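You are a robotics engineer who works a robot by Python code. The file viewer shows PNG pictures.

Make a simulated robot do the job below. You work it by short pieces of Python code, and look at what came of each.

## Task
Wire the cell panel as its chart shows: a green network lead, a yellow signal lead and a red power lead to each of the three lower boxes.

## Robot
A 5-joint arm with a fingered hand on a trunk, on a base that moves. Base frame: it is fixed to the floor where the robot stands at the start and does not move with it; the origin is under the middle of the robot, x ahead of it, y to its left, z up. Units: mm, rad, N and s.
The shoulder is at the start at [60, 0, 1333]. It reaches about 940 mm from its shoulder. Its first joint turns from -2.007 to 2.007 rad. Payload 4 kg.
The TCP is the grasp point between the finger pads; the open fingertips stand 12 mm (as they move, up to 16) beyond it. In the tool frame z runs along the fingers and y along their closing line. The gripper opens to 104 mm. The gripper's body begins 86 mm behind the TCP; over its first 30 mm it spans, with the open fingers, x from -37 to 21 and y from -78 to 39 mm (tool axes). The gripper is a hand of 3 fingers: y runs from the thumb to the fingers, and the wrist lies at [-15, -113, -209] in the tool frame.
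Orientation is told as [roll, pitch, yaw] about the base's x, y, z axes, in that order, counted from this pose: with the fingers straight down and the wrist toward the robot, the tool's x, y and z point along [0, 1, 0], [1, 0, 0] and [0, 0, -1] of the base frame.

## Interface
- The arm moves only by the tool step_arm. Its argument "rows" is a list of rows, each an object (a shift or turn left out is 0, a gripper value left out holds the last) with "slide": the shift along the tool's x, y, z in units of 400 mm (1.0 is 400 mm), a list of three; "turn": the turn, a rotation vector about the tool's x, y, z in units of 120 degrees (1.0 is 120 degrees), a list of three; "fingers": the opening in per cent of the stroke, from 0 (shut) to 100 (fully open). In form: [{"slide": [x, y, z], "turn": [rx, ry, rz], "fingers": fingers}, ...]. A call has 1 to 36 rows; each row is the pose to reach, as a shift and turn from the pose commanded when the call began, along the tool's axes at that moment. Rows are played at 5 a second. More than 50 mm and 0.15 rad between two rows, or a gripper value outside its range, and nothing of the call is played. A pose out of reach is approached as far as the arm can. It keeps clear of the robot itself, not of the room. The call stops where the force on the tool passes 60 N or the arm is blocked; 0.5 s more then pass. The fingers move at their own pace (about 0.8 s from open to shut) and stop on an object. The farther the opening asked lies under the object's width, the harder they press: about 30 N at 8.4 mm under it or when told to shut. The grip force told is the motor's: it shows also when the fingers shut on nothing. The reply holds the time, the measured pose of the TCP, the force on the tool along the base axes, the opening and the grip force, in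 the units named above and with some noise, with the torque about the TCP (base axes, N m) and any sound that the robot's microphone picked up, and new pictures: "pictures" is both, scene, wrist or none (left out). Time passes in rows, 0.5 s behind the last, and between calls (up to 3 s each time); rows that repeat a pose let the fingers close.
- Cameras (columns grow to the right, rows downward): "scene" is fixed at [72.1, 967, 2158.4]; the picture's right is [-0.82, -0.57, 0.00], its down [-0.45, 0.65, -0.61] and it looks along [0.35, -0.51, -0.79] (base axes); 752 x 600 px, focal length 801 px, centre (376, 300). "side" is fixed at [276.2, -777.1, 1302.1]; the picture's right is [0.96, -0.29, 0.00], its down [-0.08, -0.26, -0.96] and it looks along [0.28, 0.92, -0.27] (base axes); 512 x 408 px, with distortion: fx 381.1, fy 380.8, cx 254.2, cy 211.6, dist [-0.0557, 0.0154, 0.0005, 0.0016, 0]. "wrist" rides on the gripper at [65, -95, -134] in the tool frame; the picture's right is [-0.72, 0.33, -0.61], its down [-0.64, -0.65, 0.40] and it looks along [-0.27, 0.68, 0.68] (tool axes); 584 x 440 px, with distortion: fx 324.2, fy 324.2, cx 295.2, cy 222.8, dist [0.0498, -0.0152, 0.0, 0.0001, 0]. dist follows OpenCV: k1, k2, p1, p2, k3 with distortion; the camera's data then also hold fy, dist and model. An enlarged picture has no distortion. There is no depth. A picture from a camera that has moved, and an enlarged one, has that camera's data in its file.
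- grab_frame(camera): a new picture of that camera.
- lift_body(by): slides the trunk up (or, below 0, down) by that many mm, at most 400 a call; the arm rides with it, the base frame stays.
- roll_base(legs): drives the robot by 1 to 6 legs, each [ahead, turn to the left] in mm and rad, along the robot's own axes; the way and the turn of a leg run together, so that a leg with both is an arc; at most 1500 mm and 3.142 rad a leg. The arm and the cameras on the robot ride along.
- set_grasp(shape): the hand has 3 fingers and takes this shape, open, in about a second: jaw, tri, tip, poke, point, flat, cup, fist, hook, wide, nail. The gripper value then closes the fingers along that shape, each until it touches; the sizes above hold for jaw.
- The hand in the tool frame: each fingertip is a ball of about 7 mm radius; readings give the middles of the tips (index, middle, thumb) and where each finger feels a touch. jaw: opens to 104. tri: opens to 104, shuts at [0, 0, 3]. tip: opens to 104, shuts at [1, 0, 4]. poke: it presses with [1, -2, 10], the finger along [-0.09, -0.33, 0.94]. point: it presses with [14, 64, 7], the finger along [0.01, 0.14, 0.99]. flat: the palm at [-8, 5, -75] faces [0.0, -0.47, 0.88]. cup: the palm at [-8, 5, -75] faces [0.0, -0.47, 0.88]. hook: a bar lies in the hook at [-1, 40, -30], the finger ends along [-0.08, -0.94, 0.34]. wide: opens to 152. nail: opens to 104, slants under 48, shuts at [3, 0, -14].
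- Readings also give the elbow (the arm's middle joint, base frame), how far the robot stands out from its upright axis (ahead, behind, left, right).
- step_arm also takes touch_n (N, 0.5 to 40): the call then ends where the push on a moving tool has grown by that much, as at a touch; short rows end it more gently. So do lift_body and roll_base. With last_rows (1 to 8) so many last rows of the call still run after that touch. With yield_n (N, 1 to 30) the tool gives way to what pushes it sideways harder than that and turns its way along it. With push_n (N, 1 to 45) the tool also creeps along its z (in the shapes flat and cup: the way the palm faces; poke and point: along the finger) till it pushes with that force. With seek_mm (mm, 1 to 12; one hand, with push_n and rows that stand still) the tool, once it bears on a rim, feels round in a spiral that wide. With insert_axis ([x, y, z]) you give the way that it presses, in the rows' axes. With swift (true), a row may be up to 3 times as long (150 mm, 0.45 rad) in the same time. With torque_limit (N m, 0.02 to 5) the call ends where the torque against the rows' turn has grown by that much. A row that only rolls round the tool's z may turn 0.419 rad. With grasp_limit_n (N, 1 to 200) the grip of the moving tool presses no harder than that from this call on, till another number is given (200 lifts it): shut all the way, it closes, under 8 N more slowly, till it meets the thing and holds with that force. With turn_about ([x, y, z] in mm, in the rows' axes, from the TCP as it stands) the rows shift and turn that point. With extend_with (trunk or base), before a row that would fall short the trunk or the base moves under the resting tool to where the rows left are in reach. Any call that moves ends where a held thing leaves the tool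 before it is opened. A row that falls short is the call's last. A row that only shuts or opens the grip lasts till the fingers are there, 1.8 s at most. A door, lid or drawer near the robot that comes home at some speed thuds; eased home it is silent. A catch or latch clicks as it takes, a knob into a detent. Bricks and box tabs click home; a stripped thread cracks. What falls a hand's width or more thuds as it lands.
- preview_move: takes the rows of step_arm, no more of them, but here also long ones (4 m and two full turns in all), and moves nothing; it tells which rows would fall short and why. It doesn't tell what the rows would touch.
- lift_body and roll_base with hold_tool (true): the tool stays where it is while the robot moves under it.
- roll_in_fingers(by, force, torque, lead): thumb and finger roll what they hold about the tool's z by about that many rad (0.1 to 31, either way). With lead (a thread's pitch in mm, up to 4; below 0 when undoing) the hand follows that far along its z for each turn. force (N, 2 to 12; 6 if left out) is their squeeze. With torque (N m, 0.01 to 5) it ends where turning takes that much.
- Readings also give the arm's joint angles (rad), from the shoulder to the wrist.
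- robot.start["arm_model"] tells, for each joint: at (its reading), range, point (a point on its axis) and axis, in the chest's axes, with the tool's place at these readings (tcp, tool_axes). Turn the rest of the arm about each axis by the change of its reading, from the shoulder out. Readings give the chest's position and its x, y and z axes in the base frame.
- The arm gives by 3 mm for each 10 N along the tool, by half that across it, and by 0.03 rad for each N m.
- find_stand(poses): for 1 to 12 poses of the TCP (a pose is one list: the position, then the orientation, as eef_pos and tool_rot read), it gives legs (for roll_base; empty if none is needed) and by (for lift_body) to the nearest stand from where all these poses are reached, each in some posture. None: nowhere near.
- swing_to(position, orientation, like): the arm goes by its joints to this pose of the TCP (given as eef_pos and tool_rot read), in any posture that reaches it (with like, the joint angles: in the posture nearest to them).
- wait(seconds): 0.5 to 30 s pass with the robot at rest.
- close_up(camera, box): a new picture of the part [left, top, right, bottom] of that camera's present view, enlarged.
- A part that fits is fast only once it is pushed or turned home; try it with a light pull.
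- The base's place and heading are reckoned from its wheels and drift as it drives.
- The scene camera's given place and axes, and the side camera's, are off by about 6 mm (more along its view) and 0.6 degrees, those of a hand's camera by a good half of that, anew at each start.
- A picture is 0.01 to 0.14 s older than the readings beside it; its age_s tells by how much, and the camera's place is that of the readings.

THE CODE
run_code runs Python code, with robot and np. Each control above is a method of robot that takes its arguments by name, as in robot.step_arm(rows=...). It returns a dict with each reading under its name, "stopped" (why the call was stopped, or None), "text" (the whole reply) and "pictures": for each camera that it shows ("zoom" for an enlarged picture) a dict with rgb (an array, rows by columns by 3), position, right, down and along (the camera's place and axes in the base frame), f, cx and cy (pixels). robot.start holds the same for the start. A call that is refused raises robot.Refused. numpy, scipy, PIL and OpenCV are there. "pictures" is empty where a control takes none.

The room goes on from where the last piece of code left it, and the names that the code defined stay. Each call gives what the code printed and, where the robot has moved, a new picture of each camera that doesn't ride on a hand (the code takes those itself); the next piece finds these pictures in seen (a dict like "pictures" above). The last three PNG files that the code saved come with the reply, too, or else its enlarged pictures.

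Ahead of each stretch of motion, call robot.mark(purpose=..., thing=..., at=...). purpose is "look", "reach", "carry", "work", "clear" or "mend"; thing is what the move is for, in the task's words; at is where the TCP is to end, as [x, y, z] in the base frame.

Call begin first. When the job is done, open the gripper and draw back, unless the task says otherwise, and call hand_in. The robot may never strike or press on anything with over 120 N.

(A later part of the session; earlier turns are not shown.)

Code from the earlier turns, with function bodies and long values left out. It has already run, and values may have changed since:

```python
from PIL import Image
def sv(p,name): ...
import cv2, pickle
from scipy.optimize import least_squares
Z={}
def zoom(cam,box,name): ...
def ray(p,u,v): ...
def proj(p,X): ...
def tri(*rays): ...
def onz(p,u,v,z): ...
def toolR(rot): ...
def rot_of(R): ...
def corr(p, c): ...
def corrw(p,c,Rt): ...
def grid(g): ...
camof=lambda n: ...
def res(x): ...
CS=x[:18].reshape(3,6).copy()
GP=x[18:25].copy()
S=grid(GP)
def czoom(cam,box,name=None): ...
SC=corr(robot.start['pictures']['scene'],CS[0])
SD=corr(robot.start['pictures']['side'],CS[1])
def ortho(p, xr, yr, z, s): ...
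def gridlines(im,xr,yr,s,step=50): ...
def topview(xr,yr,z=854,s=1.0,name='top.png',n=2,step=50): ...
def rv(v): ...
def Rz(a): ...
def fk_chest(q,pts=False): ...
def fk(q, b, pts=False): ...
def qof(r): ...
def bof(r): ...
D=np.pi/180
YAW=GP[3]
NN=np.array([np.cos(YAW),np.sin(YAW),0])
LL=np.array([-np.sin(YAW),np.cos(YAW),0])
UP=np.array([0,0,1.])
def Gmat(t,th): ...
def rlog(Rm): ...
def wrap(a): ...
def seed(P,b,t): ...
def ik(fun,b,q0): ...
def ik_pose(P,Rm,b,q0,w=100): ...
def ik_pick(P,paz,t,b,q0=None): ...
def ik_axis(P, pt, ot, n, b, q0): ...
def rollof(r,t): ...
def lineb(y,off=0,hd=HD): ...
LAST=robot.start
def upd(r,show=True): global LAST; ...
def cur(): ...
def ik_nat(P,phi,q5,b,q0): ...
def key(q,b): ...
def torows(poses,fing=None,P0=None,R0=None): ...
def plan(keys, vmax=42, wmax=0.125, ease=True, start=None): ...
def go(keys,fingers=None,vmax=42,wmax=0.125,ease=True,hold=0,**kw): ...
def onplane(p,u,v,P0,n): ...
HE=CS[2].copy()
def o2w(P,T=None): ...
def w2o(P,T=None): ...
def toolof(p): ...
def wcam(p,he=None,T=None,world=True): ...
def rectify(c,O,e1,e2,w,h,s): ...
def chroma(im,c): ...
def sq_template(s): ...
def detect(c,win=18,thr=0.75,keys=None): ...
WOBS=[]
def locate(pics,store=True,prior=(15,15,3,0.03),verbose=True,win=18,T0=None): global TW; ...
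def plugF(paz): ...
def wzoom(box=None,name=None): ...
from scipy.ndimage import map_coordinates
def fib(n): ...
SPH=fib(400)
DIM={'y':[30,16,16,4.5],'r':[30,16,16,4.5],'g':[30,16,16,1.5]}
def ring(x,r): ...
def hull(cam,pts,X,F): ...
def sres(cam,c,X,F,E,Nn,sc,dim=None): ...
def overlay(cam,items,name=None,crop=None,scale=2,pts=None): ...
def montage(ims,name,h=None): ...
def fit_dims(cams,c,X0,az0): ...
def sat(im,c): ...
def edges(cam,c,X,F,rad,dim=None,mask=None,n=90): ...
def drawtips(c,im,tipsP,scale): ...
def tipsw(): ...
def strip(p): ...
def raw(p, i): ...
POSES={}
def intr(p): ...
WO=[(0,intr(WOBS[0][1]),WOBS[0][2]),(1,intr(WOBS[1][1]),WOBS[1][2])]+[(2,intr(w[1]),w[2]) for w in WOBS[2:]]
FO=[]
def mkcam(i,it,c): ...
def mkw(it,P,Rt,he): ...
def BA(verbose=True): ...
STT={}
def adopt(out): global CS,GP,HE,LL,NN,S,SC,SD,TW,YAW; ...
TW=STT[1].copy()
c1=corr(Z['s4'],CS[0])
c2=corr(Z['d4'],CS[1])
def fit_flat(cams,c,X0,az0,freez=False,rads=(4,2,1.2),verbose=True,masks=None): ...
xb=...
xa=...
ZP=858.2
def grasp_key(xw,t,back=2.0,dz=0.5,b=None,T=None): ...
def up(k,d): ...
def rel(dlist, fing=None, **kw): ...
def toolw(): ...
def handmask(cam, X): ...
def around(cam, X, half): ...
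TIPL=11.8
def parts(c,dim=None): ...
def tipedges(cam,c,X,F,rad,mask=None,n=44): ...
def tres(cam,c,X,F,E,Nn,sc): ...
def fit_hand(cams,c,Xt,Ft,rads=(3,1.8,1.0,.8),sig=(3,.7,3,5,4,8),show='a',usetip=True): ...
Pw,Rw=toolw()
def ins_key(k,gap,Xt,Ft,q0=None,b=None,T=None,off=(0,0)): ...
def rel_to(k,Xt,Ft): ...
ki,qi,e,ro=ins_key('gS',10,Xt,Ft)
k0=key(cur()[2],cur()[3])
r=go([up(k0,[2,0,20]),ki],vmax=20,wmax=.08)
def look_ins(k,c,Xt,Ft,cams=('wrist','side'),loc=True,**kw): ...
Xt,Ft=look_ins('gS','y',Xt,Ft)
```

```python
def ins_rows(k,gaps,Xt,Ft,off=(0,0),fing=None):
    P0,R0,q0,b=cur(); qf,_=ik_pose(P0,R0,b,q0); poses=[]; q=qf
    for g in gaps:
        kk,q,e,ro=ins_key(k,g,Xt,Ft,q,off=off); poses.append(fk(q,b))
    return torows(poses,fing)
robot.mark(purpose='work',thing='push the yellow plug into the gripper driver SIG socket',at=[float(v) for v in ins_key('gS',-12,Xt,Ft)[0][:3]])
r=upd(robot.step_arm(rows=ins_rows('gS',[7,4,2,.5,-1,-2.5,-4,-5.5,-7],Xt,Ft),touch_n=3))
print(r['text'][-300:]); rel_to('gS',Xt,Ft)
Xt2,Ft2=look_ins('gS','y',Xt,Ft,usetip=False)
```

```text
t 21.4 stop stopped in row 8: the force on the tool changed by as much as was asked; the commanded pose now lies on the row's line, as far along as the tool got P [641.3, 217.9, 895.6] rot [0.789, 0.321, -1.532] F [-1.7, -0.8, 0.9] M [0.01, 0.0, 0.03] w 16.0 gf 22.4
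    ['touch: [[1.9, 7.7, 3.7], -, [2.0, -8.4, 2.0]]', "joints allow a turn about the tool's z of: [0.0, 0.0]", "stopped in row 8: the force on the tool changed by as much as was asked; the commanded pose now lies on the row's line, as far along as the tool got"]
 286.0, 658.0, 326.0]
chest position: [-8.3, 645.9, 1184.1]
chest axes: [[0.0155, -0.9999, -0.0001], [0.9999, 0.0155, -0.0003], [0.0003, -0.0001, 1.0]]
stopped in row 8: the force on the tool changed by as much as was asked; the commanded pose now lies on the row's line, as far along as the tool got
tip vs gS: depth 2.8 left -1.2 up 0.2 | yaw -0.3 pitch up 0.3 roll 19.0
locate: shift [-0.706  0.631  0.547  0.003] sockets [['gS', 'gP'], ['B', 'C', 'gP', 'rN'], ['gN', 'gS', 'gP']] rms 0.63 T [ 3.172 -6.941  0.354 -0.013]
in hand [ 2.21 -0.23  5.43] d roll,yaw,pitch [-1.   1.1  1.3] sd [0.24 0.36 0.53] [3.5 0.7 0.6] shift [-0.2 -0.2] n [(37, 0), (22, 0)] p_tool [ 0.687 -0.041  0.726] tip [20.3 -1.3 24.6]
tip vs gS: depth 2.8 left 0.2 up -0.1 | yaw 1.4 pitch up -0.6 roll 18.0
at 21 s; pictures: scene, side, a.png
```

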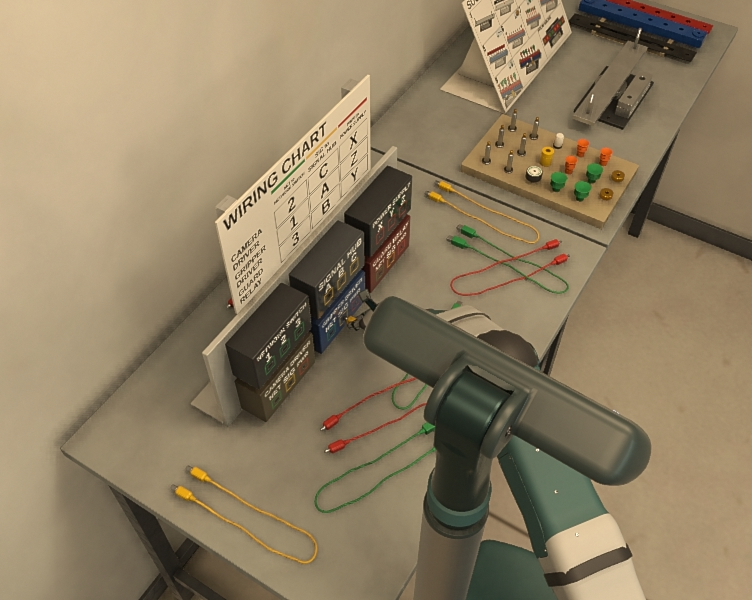

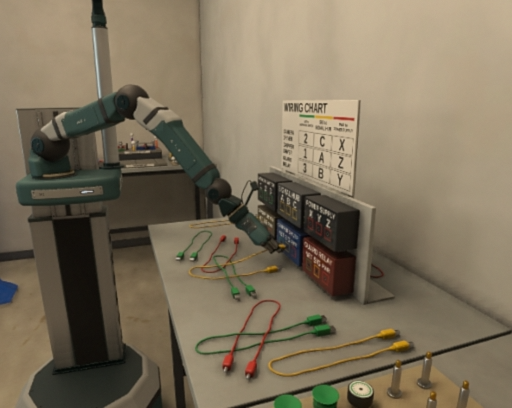

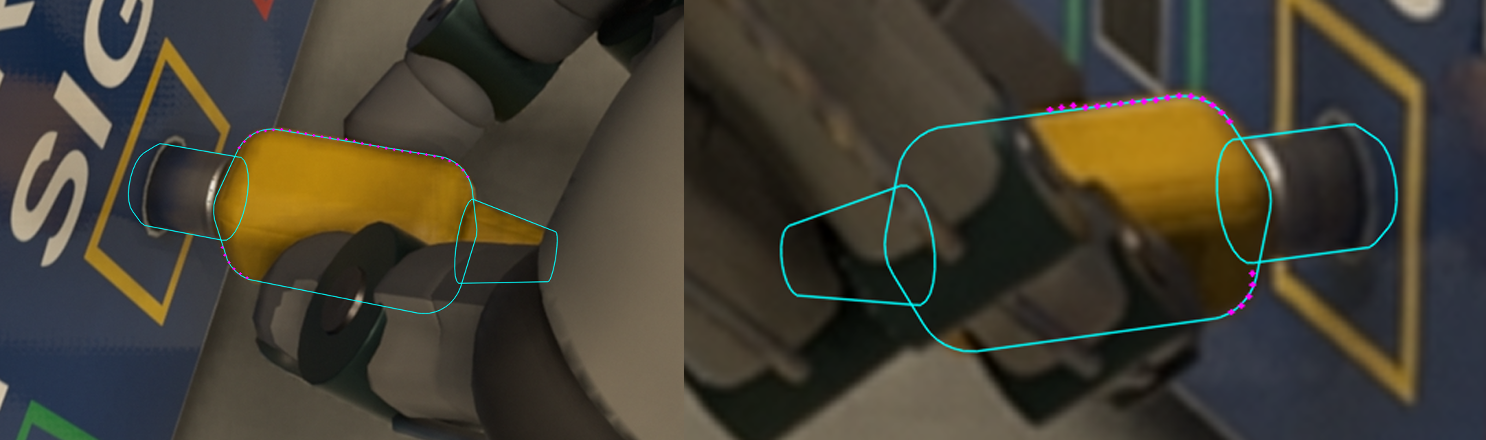

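```python
Xt,Ft=Xt2,Ft2
def n_tool(): return [float(v) for v in cur()[1].T@(Rz(-TW[3])@NN)]
r=upd(robot.step_arm(rows=[{}]*6,push_n=12,insert_axis=n_tool()))
rel_to('gS',Xt,Ft)
Xt2,Ft2=look_ins('gS','y',Xt,Ft,usetip=False)
```

```text
t 23.1 stop None P [645.5, 219.6, 896.4] rot [0.789, 0.326, -1.528] F [-10.4, -0.2, 0.2] M [0.0, 0.0, 0.03] w 13.6 gf 30.8
    ['mean force: [-6.44, -0.67, 0.28]', 'touch: [[0.9, 8.8, 2.6], -, [0.9, -7.2, 2.1]]', "joints allow a turn about the tool's z of: [0.0, 0.0]"]
tip vs gS: depth 7.1 left 1.8 up 0.7 | yaw 1.6 pitch up -0.6 roll 18.2
locate: shift [ 0.876 -1.298 -0.847 -0.002] sockets [['gS', 'gP'], ['B', 'C', 'gP', 'rN'], ['gN', 'gS', 'gP']] rms 0.81 T [ 3.491 -6.939 -0.493 -0.015]
in hand [ 1.27 -0.22  4.22] d roll,yaw,pitch [-1.5  0.1 -0.4] sd [0.31 0.41 0.57] [3.4 1.4 2.2] shift [0.1 0.3] n [(36, 0), (18, 0)] p_tool [ 0.691 -0.043  0.721] tip [19.5 -1.4 23.3]
tip vs gS: depth 6.3 left 0.2 up 0.2 | yaw 1.5 pitch up -0.2 roll 16.8
at 23 s; pictures: scene, side, a.png
```

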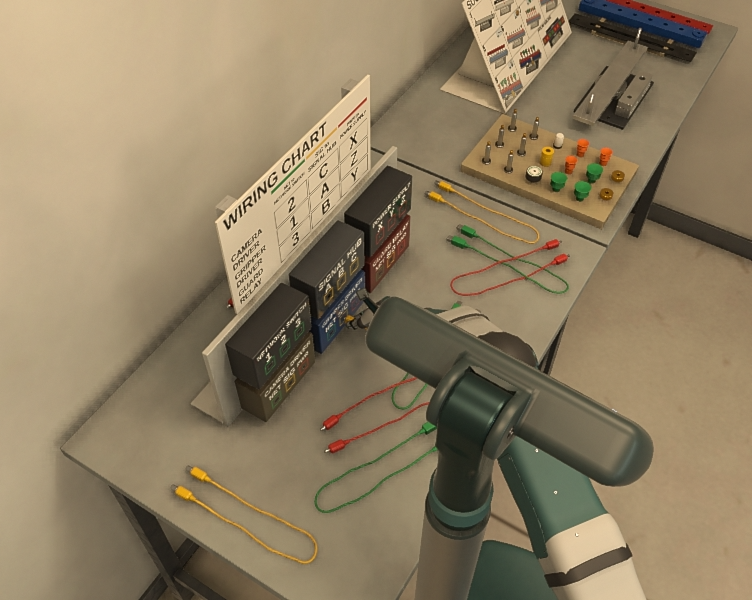

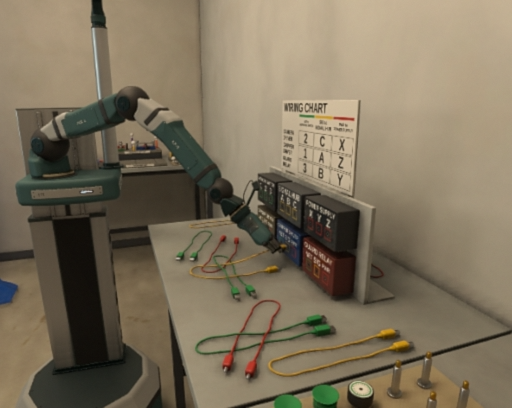

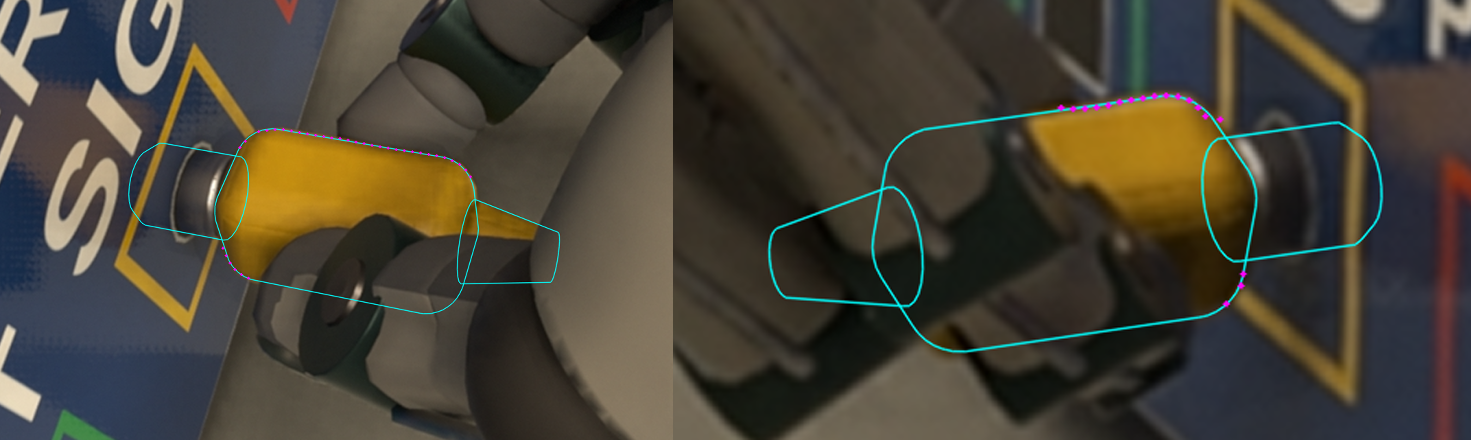

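```python
Xt,Ft=Xt2,Ft2
r=upd(robot.step_arm(rows=[{}]*10,push_n=16,insert_axis=n_tool()))
rel_to('gS',Xt,Ft)
Xt2,Ft2=look_ins('gS','y',Xt,Ft,usetip=False)
```

```text
t 25.3 stop None P [651.1, 218.6, 896.8] rot [0.787, 0.331, -1.528] F [-16.5, 0.8, 2.2] M [-0.01, 0.0, 0.02] w 13.5 gf 30.2
    ['mean force: [-12.17, -0.33, 0.78]', 'touch: [[0.6, 8.9, 3.0], -, [1.3, -7.2, 1.7]]', "joints allow a turn about the tool's z of: [0.0, 0.0]", 'heard: snap']
tip vs gS: depth 11.8 left -1.1 up 0.6 | yaw 1.6 pitch up -0.3 roll 17.1
locate: shift [-0.492  1.449  0.096 -0.   ] sockets [['gP'], ['B', 'C', 'gP', 'rN'], ['A', 'gN', 'gP']] rms 0.51 T [ 2.943 -5.355 -0.397 -0.016]
in hand [ 0.87 -0.3   3.99] d roll,yaw,pitch [1.  0.  0.5] sd [0.25 0.37 0.53] [3.5 0.8 0.8] shift [-0.1  0.2] n [(34, 0), (17, 0)] p_tool [ 0.684 -0.044  0.728] tip [18.9 -1.5 23.2]
tip vs gS: depth 10.9 left 0.6 up 0.3 | yaw 1.8 pitch up -0.8 roll 18.1
at 25 s; pictures: scene, side, a.png
```

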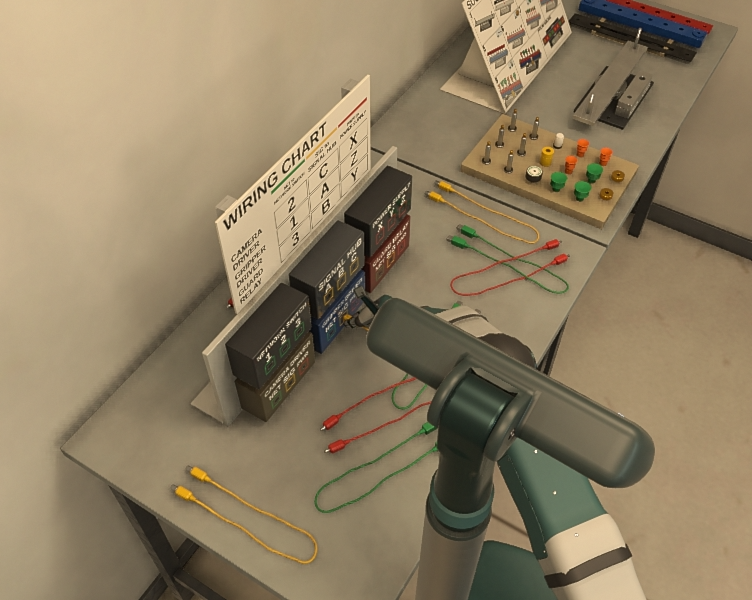

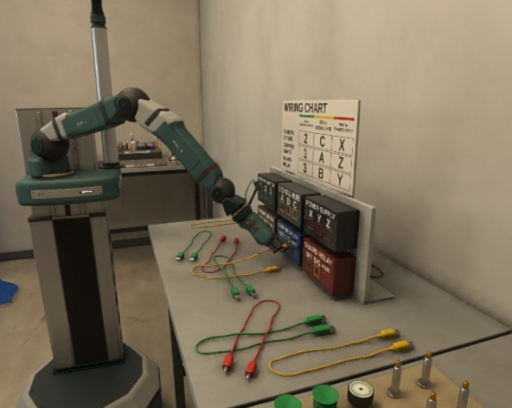

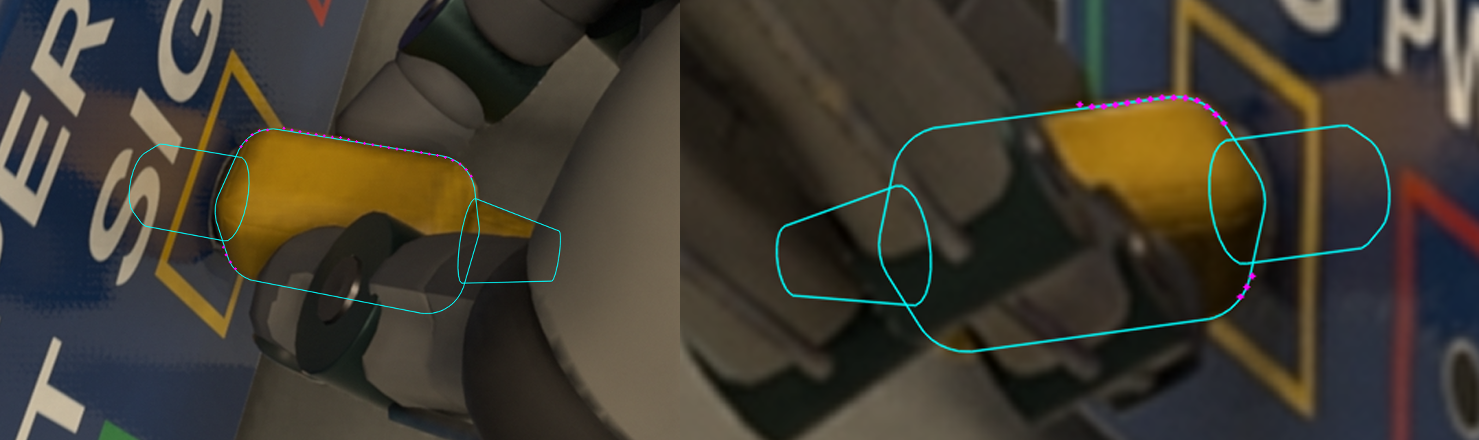

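```python
Xt,Ft=Xt2,Ft2
r=upd(robot.step_arm(rows=[{}]*6,push_n=3,insert_axis=[-v for v in n_tool()]))
rel_to('gS',Xt,Ft)
Xt2,Ft2=look_ins('gS','y',Xt,Ft,usetip=False)
```

```text
t 26.9 stop None P [648.3, 220.3, 895.2] rot [0.789, 0.323, -1.525] F [3.7, 1.8, 0.6] M [-0.01, 0.0, 0.06] w 12.7 gf 30.5
    ['mean force: [1.62, 2.1, -0.19]', 'touch: [[1.6, 8.5, 2.2], -, [3.0, -8.5, 2.1]]', "joints allow a turn about the tool's z of: [0.0, 0.0]"]
tip vs gS: depth 8.2 left 2.5 up -1.2 | yaw 1.9 pitch up -0.7 roll 17.6
locate: shift [-0.421 -0.734  0.75  -0.001] sockets [['gP'], ['B', 'C', 'gP', 'rN'], ['A', 'gN', 'gP']] rms 0.24 T [ 2.251 -5.454  0.353 -0.017]
in hand [ 3.44 -0.75  5.55] d roll,yaw,pitch [ 1.4 -3.  -1.4] sd [0.34 0.42 0.58] [3.3 1.6 2.3] shift [-0.  -0.1] n [(31, 0), (24, 0)] p_tool [0.703 0.009 0.711] tip [22.  -0.5 24.3]
tip vs gS: depth 10.7 left 0.3 up 0.5 | yaw -1.5 pitch up -0.3 roll 19.0
at 27 s; pictures: scene, side, a.png
```

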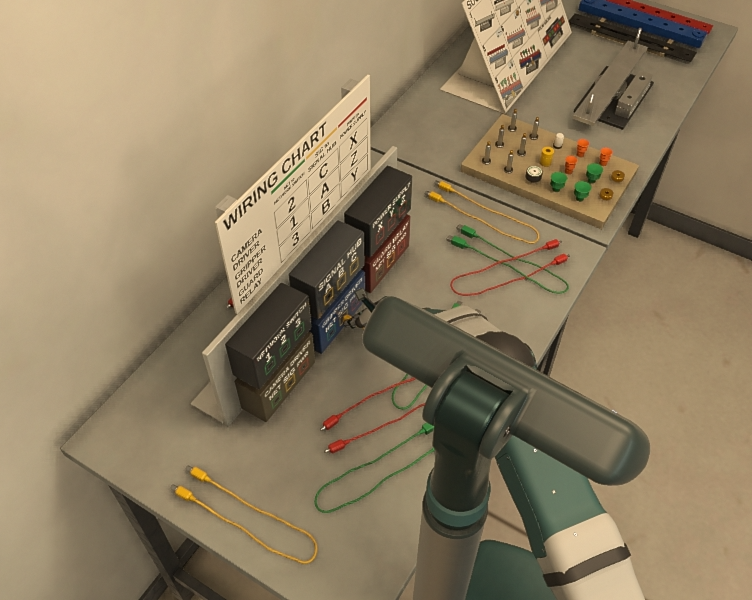

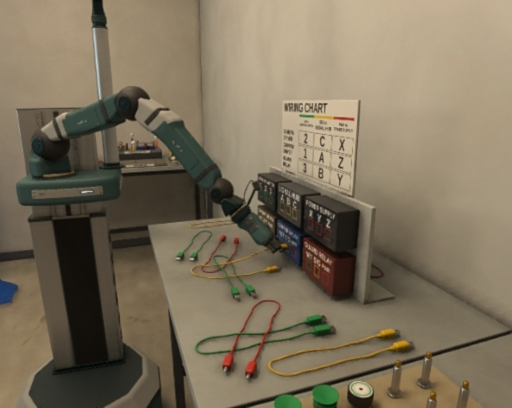

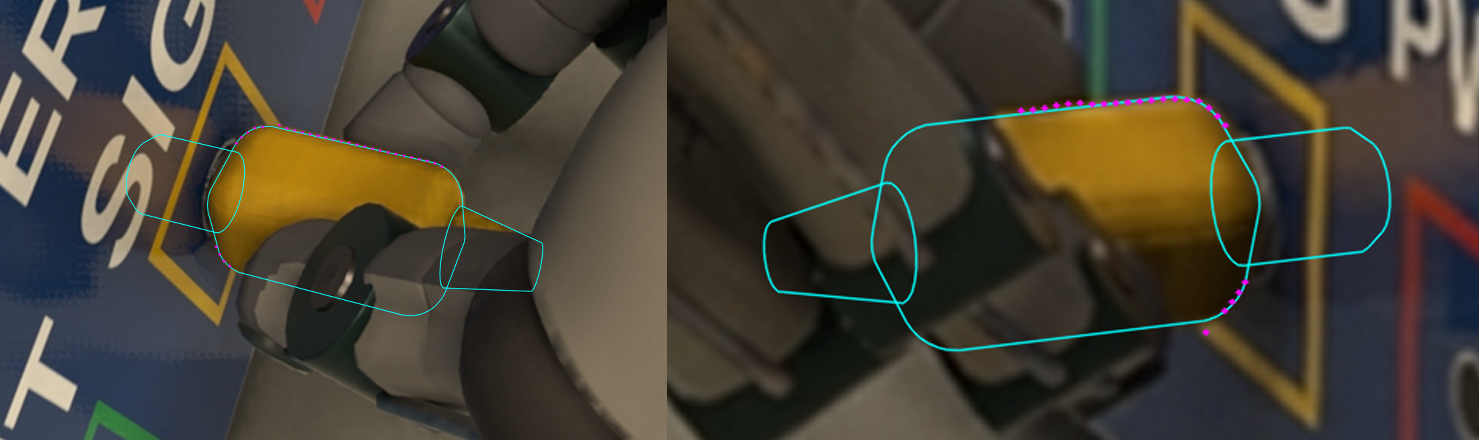

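```python
def bw():
    b=cur()[3]; return np.r_[o2w([b[0],b[1],0])[:2],b[2]+TW[3],b[3]]
def arc(b,L,a,f=1.0):
    L=L*f;a=a*f; ch=L*np.sinc(a/2/np.pi); return np.array([b[0]+ch*np.cos(b[2]+a/2),b[1]+ch*np.sin(b[2]+a/2),b[2]+a,b[3]])
def drive(b,legs,n=12):
    path=[b]
    for L,a in legs:
        b0=path[-1]; path+=[arc(b0,L,a,f) for f in np.linspace(0,1,n+1)[1:]]
    return np.array(path)
LEGS=[(372,628),(400,-243),(404,-355),(915,655)]
def clear(path):
    m=1e9
    for lx,ly in LEGS:
        d=(path[:,:2]-[lx,ly])@Rz(YAW)[:2,:2]; m=min(m,np.linalg.norm(np.maximum(abs(d)-24,0),axis=1).min()-286)
    return m
T0=np.zeros(4)
def nominal_inhand(t,th):
    G=Gmat(t,th); Ft=G.T; Xt=np.array([1.4,0,2.0])+Ft@np.array([3,0,-3.]); return Xt,Ft
def ins_sol(k,t,th,b,gap=-11,inh=None):
    Xt,Ft=inh or nominal_inhand(t,th); s0=seed(S[k],b,t); s0[4]={'A':-1,'B':1}[t]
    return ins_key(k,gap,Xt,Ft,q0=s0,b=b,T=T0)
def ride(P,b0,path): 
    loc=Rz(-b0[2])@(P-[b0[0],b0[1],0]); return np.array([Rz(b[2])@loc+[b[0],b[1],0] for b in path])
G2b=fit_flat([c1,c2],'g',np.array([477,39,ZP]),-91*D); G2a=fit_flat([c1,c2],'g',np.array([516,41,ZP]),-84*D)
b0=bw(); print(b0)
def plan_transfer(b0,xw,t,k,x0,thd=47,dd=800,pre=True):
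    def ev(x):
        p1=drive(b0,[x[:2]]) if pre else np.array([b0]); b1=p1[-1]; kg,th,e,qg=grasp_key(xw,t,b=b1,T=T0)
        p2=drive(b1,[x[2:]]); b2=p2[-1]; ki,qi,e2,ro=ins_sol(k,t,th,b2)
        return p1,p2,th,qg,qi,ro,ride(xw[:3],b1,p2),e+e2
    def f(x):
        p1,p2,th,qg,qi,ro,hp,e=ev(x); goal=S[k]-130*NN
        return np.r_[(th/D-thd)/3,ro/D*2,max(0,35-clear(np.r_[p1,p2]))/3,max(0,.75-qi[2])*30,max(0,abs(qg[0])-1.8)*50,max(0,abs(qi[0])-1.8)*50,(hp[-1]-goal)[:2]/80,max(0,hp[:,0].max()-590)/10,x[0]/300,x[1]/1,e,max(0,-120-p2[:,0].min())/100]
    s=least_squares(f,x0,x_scale=[100,.2,100,.2],diff_step=1e-3,max_nfev=40); x=s.x
    p1,p2,th,qg,qi,ro,hp,e=ev(x)
    print('legs',x,'th',th/D,'roll',ro/D,'qg',qg,'qi',qi,'\nb1',p1[-1],'b2',p2[-1],'clear',clear(np.r_[p1,p2]),'xmin',p2[:,0].min(),'hand',hp[::3,:2].round(0).tolist(),e)
    return x
xl=plan_transfer(b0,G2b,'A','gN',[40,-.75,1050,1.6])
```

```text
g [477.129  38.956 858.193] az -91.0 med 0.09 rms 0.32 [55, 44]
g [515.469  40.869 857.966] az -84.0 med 0.14 rms 0.39 [46, 43]
[   5.594  641.281   -1.572 1183.3  ]
legs [   6.41    -0.807 1074.694    1.729] th 46.727531823013344 roll 0.00042390307104325304 qg [-1.593  1.193  1.291 -0.334 -1.055] qi [-1.5    1.253  1.02  -0.123 -1.055] 
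b1 [   3.137  635.547   -2.379 1183.3  ] b2 [  56.08 -308.72   -0.65 1183.3 ] clear 37.6376492002363 xmin -188.2027688196668 hand [[477.0, 39.0], [535.0, 71.0], [573.0, 125.0], [586.0, 189.0], [571.0, 253.0]] 5.684341886080801e-13
at 27 s; pictures: none, as the robot has not moved
```

```python
def go2(keys,fingers=None,first=None,last=(),vmax=42,wmax=.125,**kw):
    poses,qs=plan(keys,vmax,wmax); P0,R0=cur()[:2]
    rows=([{'fingers':float(first)}] if first is not None else [])+torows(poses,fingers)
    rows+=[dict(rows[-1],fingers=float(f)) for f in last]
    assert len(rows)<=36,len(rows)
    return upd(robot.step_arm(rows=rows,**kw))
def retreat_keys(d=40,lift=0):
    P0,R0,q0,b=cur(); k0=key(q0,b); k0[:3]=P0; n=Rz(-TW[3])@NN
    v=-R0[:,2]
    return [up(k0,v*d*.45),up(k0,v*d+[0,0,lift])]
kg,th,e,qg=grasp_key(G2b,'A',dz=2); print(kg,th/D,qg)
kpre=up(kg,[0,25,85])
robot.mark(purpose='clear',thing='yellow plug in the gripper driver SIG socket',at=[float(v) for v in kpre[:3]])
rk=retreat_keys(50,10)
r=go2(rk+[kpre],fingers=25,first=25)
robot.mark(purpose='reach',thing='middle green network lead, first plug',at=[float(v) for v in kg[:3]])
r=upd(robot.roll_base(legs=[[0,-0.82]],hold_tool=True)); STAND=2
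print(cur()[2],bw()); z=wzoom(None,'a'); czoom('side',[215,215,300,283],'b');
```

```text
[474.07   56.894 862.434   2.102  -1.112] 50.61644933359787 [-0.756  1.118  1.515 -0.53  -1.112]
t 33.4 stop None P [470.9, 81.7, 949.0] rot [-0.885, -0.001, 0.02] F [1.8, 0.1, 0.4] M [0.02, 0.0, -0.02] w 24.1 gf 0.1
    ["joints allow a turn about the tool's z of: [0.0, 0.0]"]
t 36.0 stop None P [472.4, 80.6, 948.5] rot [-0.88, -0.001, 0.029] F [-1.1, 0.3, 0.0] M [0.01, 0.02, -0.01] w 24.1 gf 0.1
    ['cut short: leg 1']
[-1.009  0.895  1.653 -0.445 -1.108] [   5.291  641.086   -1.791 1183.3  ]
at 36 s; pictures: scene, side, a.png, b.png
```

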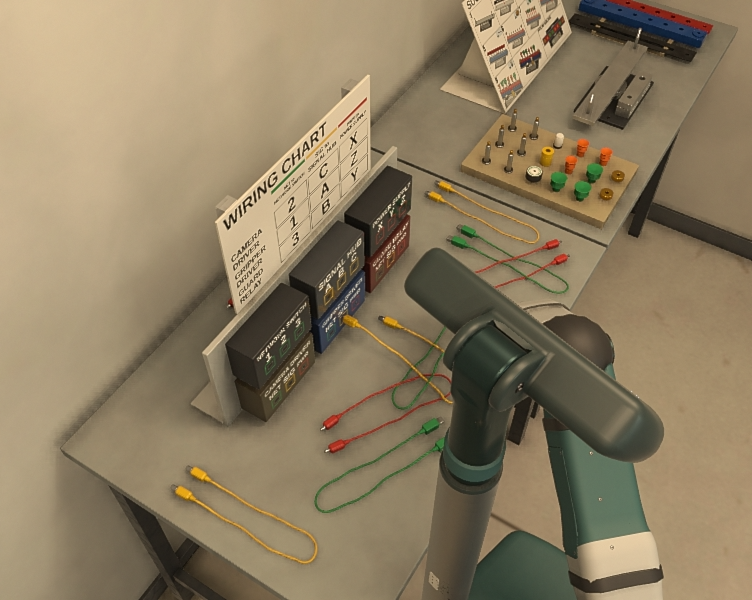

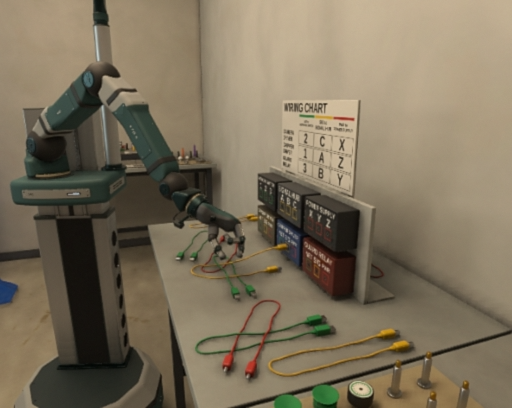

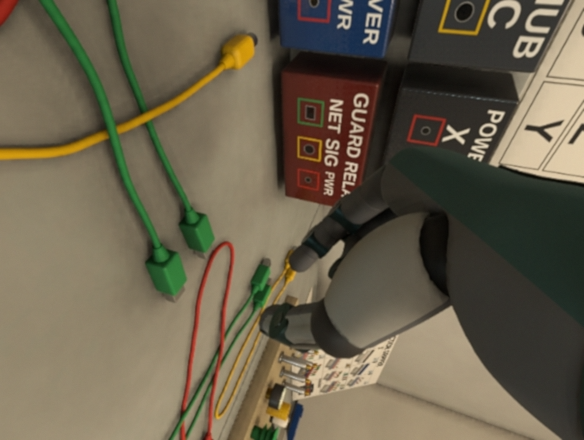

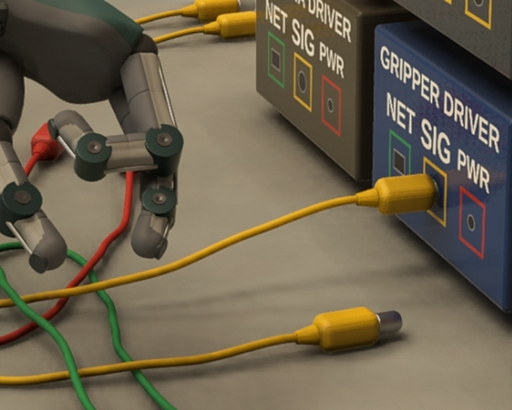

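```python
for i in range(3):
    rem=-2.385-bw()[2]
    if abs(rem)<0.04: break
    r=upd(robot.roll_base(legs=[[0,float(rem)]],hold_tool=True)); print(cur()[2],bw())
    if i>0 and abs(rem-(-2.385-bw()[2]))<0.05: break
z=wzoom(None,'a')
```

```text
t 41.5 stop None P [478.9, 87.5, 949.0] rot [-0.873, -0.005, 0.052] F [0.0, -0.7, -0.7] M [-0.04, 0.03, 0.01] w 24.1 gf 0.1
[-1.613  0.963  1.499 -0.36  -1.101] [   5.289  640.986   -2.37  1183.3  ]
at 42 s; pictures: scene, side, a.png
```

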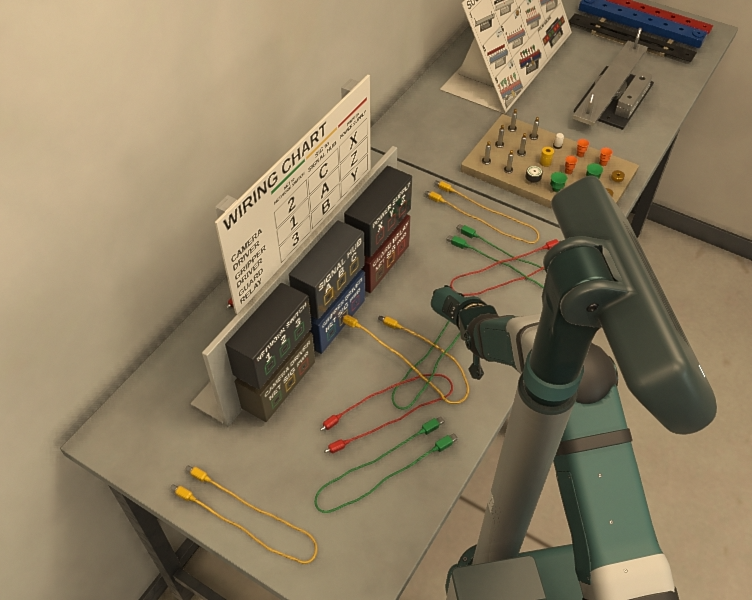

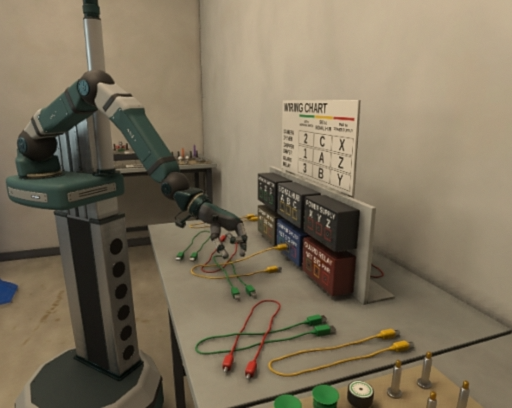

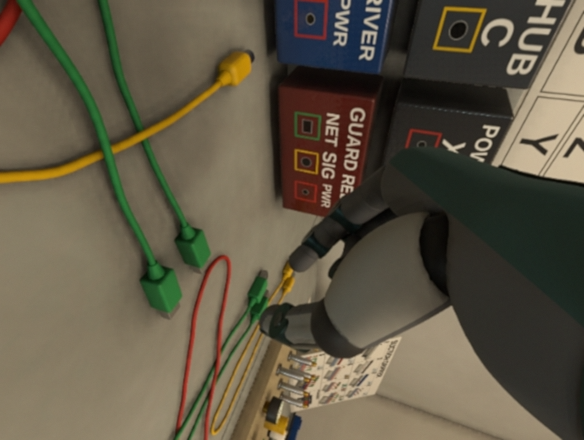

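```python
def loc(prior=(20,20,2,.03),win=18):
    pics=[wzoom([0,0,330,250]),wzoom([254,0,584,250]),wzoom([0,190,330,440]),wzoom([254,190,584,440])]
    return locate(pics,prior=prior,win=win)
def cmd_offset():
    t=robot.preview_move(rows=[{}])['text']; import re,json
    m=re.search(r'\(base frame\): (\[\[.*\]\])',t); tp=np.array(json.loads(m.group(1))); P,Rt=cur()[:2]
    d=tp-(P+np.array(LAST['fingertips'])@Rt.T); print(t.split('\n')[0],'| cmd-meas',d.mean(0).round(1)); return d.mean(0)
loc(); cmd_offset()
cw=around('wrist',G2b[:3],45); g=fit_flat([cw],'g',G2b[:3],G2b[3]); g2=fit_flat([cw,c1,c2],'g',G2b[:3],G2b[3],True)
overlay(cw,[('g',g[:3],Rz(g[3]))],'a',scale=1.5)
xl=plan_transfer(bw(),g,'A','gN',[0,0,1070,1.72],pre=False)
```

```text
locate: shift [-0.687 -2.092 -2.004  0.005] sockets [['gP', 'rN', 'rS', 'rP'], ['C', 'gP', 'rN', 'rS', 'rP'], [], []] rms 0.98 T [ 2.734 -9.5   -1.65  -0.012]
every row is in reach | cmd-meas [ 0.4 -0.9 -1.1]
g [476.205  38.552 858.193] az -91.5 med 0.04 rms 0.05 [59]
g [477.38   36.796 856.777] az -92.0 med 0.14 rms 0.59 [59, 53, 40]
legs [   0.       0.    1079.573    1.701] th 46.0596263013924 roll 0.002797159716707396 qg [-1.577  1.193  1.285 -0.32  -1.045] qi [-1.519  1.273  0.972 -0.086 -1.045] 
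b1 [   2.407  636.947   -2.365 1183.3  ] b2 [  56.492 -315.547   -0.664 1183.3  ] clear 36.83024744718466 xmin -186.25505628022904 hand [[476.0, 39.0], [534.0, 63.0], [576.0, 110.0], [595.0, 170.0], [588.0, 232.0]] 6.394884621840902e-13
at 42 s; pictures: scene, side, a.png
```

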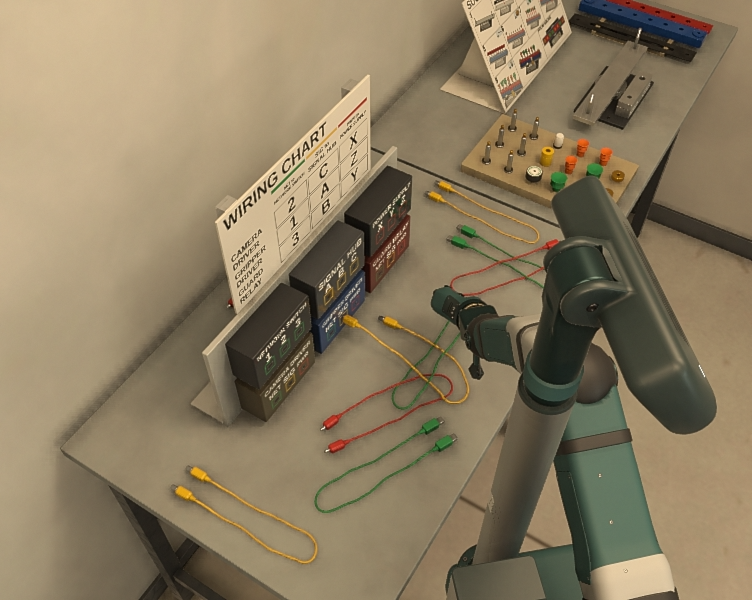

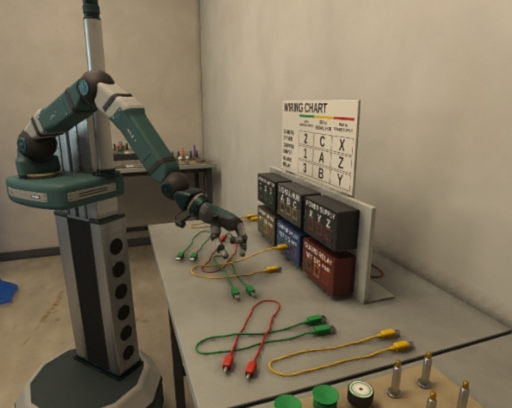

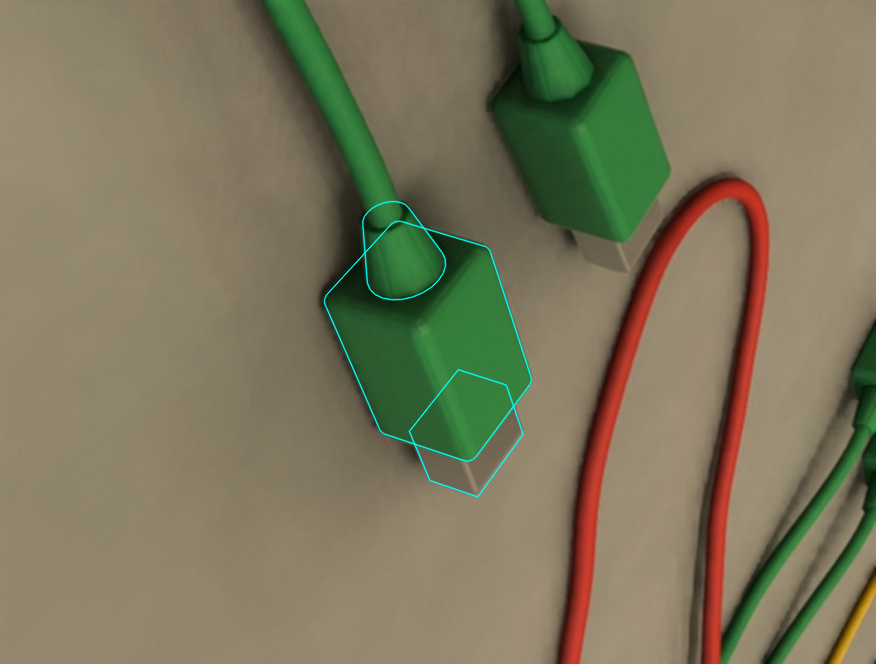

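```python
NW=len([w for w in WOBS[:5]])
print([(w[0],w[1]['position'].round(1).tolist(),len(w[2])) for w in WOBS])
DONE=5
def sync():
    global DONE
    for s_,p,dd in WOBS[DONE:]:
        P,Rt=toolof(p); pid=None
        for i,(s2,P2,R2) in POSES.items():
            if s2==s_ and np.linalg.norm(P-P2)<.05: pid=i
        if pid is None: pid=max(POSES)+1; POSES[pid]=(s_,P,Rt)
        WO.append((pid,intr(p),dd))
    DONE=len(WOBS)
sync(); STT[2]=TW.copy()
cs=czoom('side',[190,205,275,273]); Image.fromarray(drawtips(cs,overlay(cs,[]),tipsw(),2)).save('a.png'); print(proj(cs,tipsw()))
out=BA()
```

```text
[(0, [84.7, 301.2, 1473.9], 5), (1, [294.1, 565.3, 1325.7], 8), (1, [510.7, 280.1, 1050.9], 6), (1, [510.7, 280.1, 1050.9], 3), (1, [510.7, 280.1, 1050.9], 5), (1, [510.7, 280.1, 1050.9], 6), (1, [510.7, 280.1, 1050.9], 3), (1, [510.7, 280.1, 1050.9], 5), (1, [583.9, 257.8, 1064.0], 2), (1, [583.9, 257.8, 1064.0], 5), (1, [583.9, 257.8, 1064.0], 3), (1, [590.3, 261.5, 1058.8], 2), (1, [590.3, 261.5, 1058.8], 4), (1, [590.3, 261.5, 1058.8], 3), (1, [594.3, 262.2, 1059.9], 2), (1, [594.3, 262.2, 1059.9], 4), (1, [594.3, 262.2, 1059.9], 3), (1, [600.3, 260.3, 1060.6], 1), (1, [600.3, 260.3, 1060.6], 4), (1, [600.3, 260.3, 1060.6], 3), (1, [597.0, 263.2, 1058.5], 1), (1, [597.0, 263.2, 1058.5], 4), (1, [597.0, 263.2, 1058.5], 3), (2, [376.6, 226.8, 984.8], 4), (2, [376.6, 226.8, 984.8], 5)]
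[[310.7   294.19 ]
 [232.048 181.658]
 [213.58  306.318]]
[[ 4.437 -8.879 -1.506 -9.59  -7.004  2.194]
 [ 5.82   5.282 -1.914  0.173  0.818 -0.316]
 [ 3.174 -4.374 -2.071 -0.31   5.975  1.49 ]]
HE sd [0.421 0.492 0.533] [1.403 0.872 1.535] 
grid [675.819 205.255 894.223   0.047  42.975 179.886 112.944] sd [1.448 1.5   0.598 0.003 0.081 0.329 0.208]
{0: array([0., 0., 0., 0.]), 1: array([ 2.164, -5.708,  0.   , -0.016]), 2: array([ 2.976, -7.559,  0.   , -0.015])}
0 [-0.159  0.042  0.319] [ 0.008  0.683 -0.47 ]
1 [-0.507 -0.256 -0.1  ] [0.304 0.323 0.284]
2 [-0.255  0.054  0.252] [-0.276 -0.766 -1.728]
3 [ 0.456 -0.095  0.026] [ 1.121 -0.829 -0.304]
4 [-0.113  0.594  0.523] [-0.687  0.075  1.894]
5 [ 0.634 -0.798 -0.31 ] [-0.977  0.105 -0.148]
6 [ 0.137  0.612 -0.236] [-0.301  0.386 -0.068]
7 [-0.328 -0.121  0.54 ] [ 0.373 -0.054 -0.846]
8 [-0.    0.   -1.06] [-1.165  0.294 -0.   ]
fix 0.59 
wr 0.22 
tips 0.57 [-0.8 -0.4  0.1 -0.2  0.4 -0.4  0.5  1.1 -0.9  0.7 -0.2 -0.1 -0.   0.3  0.2  0.7  1.1  0.  -1.  -0.1]
wt 0.73 [-0.2 -0.1  1.4 -0.3]
free 0.3 
cam 0.65 
pose 0.41 
[[633.472 190.464 857.847]
 [629.374 148.933 857.284]
 [583.808 180.456 858.867]
 [578.406 145.327 859.163]]
at 42 s; pictures: a.png
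```

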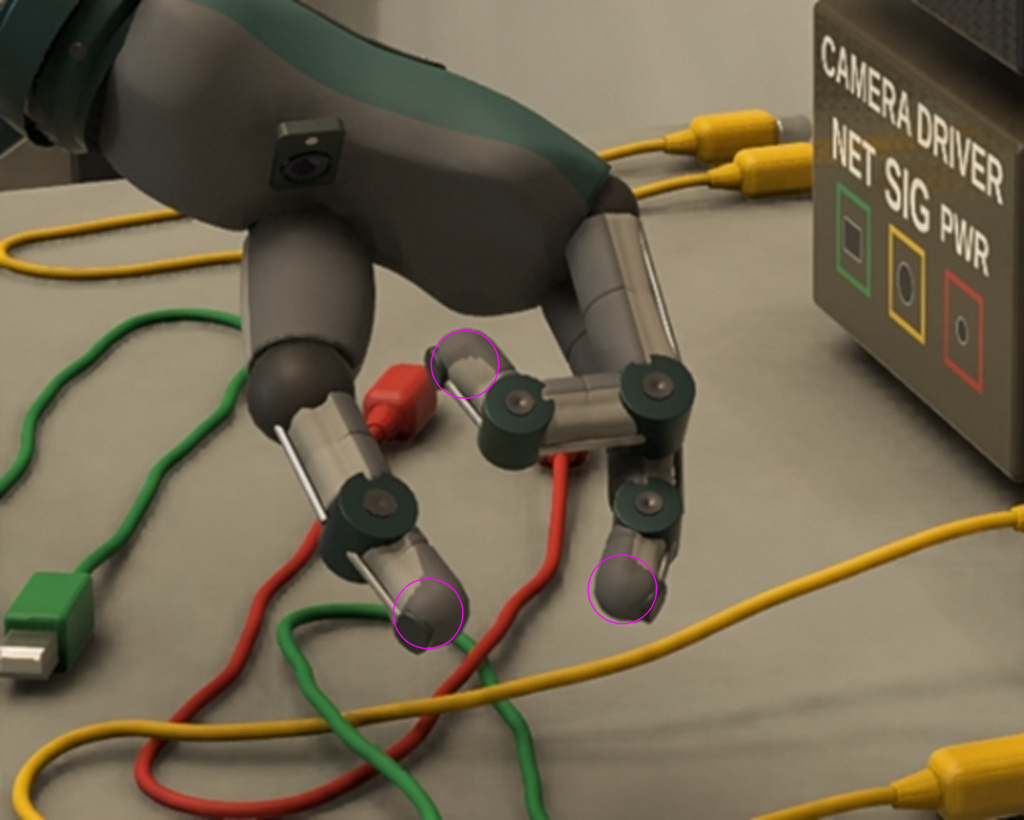

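```python
pid=max(POSES); 
FO+= [(1,intr(cs),pid,np.array(LAST['fingertips'][0]),(311.5,294),1.5),(1,intr(cs),pid,np.array(LAST['fingertips'][1]),(231.5,181.5),2),(1,intr(cs),pid,np.array(LAST['fingertips'][2]),(215,305),2)]
out=BA(False); adopt(out); print(HE,GP)
c1=corr(Z['s4'],CS[0]); c2=corr(Z['d4'],CS[1])
print(fit_flat([c1,c2],'y',xb[:3],xb[3],True)[2],fit_flat([c1,c2],'g',G2b[:3],G2b[3],True)[2])
ZP=round(GP[2]-35.5,2); ZT=ZP-7.9; print(ZP)
loc(prior=(5,5,2,.01))
cw=around('wrist',G2b[:3],45); g=fit_flat([cw],'g',np.r_[G2b[:2],ZP],G2b[3])
kg,th,e,qg=grasp_key(g,'A',back=1,dz=1.6); print(kg,th/D)
r=go2([up(kg,[0,3,25]),kg],fingers=23.5,vmax=25)
print(tipsw()); czoom('side',[200,250,285,318],'a'); z=wzoom([200,210,380,370],'b')
```

```text
[ 3.152 -4.236 -2.025 -0.     0.006  0.002] [675.905 205.268 894.12    0.047  42.983 179.926 112.969]
y [603.299 146.813 858.758] az 4.9 med 0.04 rms 0.14 [66, 40]
g [476.965  39.231 858.479] az -91.0 med 0.08 rms 0.3 [55, 44]
858.7578454490869 858.4788375743783
858.62
locate: shift [ 0.202  0.388  0.498 -0.001] sockets [['gP', 'rN', 'rS', 'rP'], ['C', 'gP', 'rN', 'rS', 'rP'], [], []] rms 0.74 T [ 2.69  -8.702 -1.153 -0.013]
g [476.15   38.986 858.62 ] az -91.3 med 0.03 rms 0.05 [59]
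[472.852  57.014 864.138   2.152  -1.053] 46.58487709417422
t 43.0 stop None P [473.9, 57.0, 866.6] rot [-0.817, -0.002, -0.01] F [-1.0, -0.5, 5.8] M [0.03, -0.17, 0.01] w 22.9 gf 0.1
    ['touch: [[4.7, 30.9, -8.9], -, -]', "joints allow a turn about the tool's z of: [0.0, 0.0]"]
[[496.298  38.521 862.62 ]
 [473.933  70.501 904.593]
 [457.233  40.555 863.071]]
at 43 s; pictures: scene, side, a.png, b.png
```

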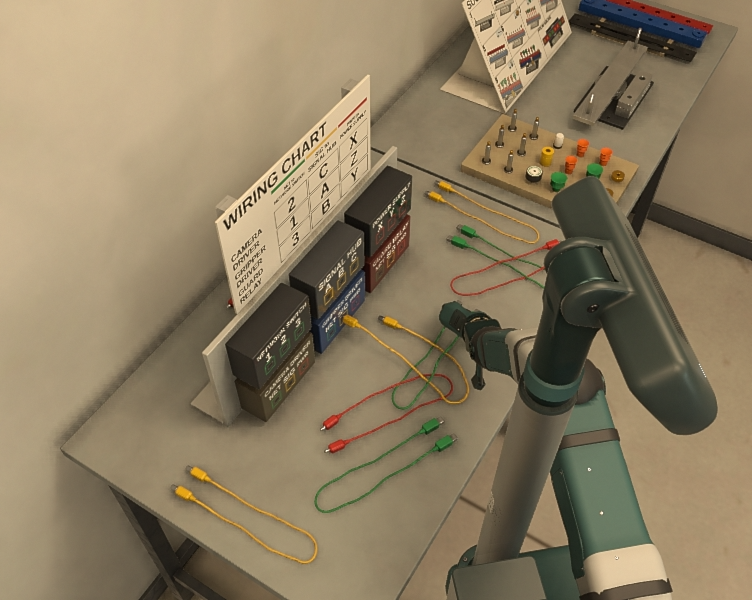

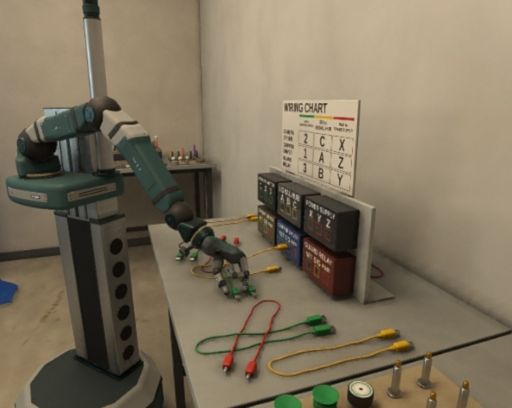

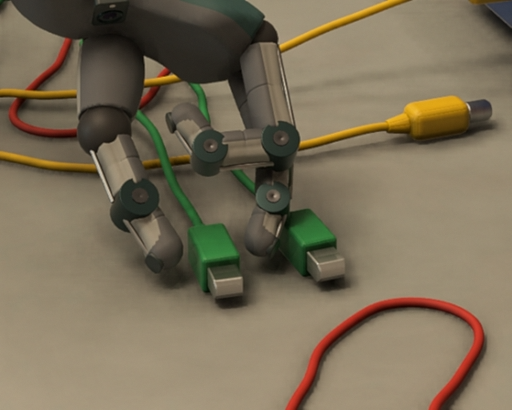

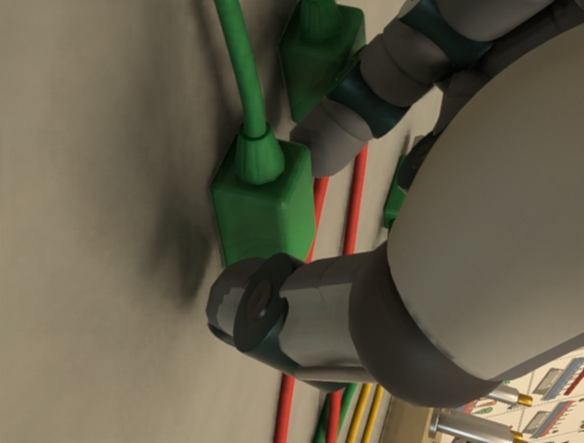

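```python
r=upd(robot.step_arm(rows=[{'fingers':0.},{}]))
print(r['fingertips'],tipsw())
Pw,Rw=toolw(); Xt=Rw.T@(g[:3]-Pw); Ft=Rw.T@Rz(g[3]); print(Xt,Ft[:,0])
Xt,Ft=fit_hand([around('wrist',g[:3],32),around('side',g[:3],32)],'g',Xt,Ft)
print(Pw+Rw@Xt,Rw@Ft)
```

```text
t 45.1 stop None P [471.7, 56.5, 861.0] rot [-0.816, 0.001, -0.011] F [0.0, 0.2, 0.1] M [0.0, -0.01, -0.01] w 9.4 gf 29.4
    ['mean force: [-0.05, -0.16, 0.91]', 'touch: [[0.1, 8.3, 4.0], -, [-0.3, -7.8, 2.8]]', "joints allow a turn about the tool's z of: [0.0, 0.0]"]
[[1.2, 10.9, 3.3], [-8.9, -1.8, -57.9], [0.0, -12.9, 1.8]] [[485.923  39.986 856.701]
 [474.167  77.934 906.002]
 [462.138  40.82  858.627]]
[-1.034  1.151  2.889] [-0.685  0.001  0.728]
in hand [ 0.26 -1.27  3.2 ] d roll,yaw,pitch [-2.3  1.3 -1.2] sd [0.35 0.41 0.55] [1.2 0.7 0.6] shift [ 0.9 -1.5] n [(27, 0), (36, 14)] p_tool [-0.7    0.023  0.714] tip [-18.2  -0.7  22.1]
[473.743  39.703 857.468] [[-0.     0.999  0.04 ]
 [-1.    -0.001  0.02 ]
 [ 0.02  -0.04   0.999]]
at 45 s; pictures: scene, side, a.png
```

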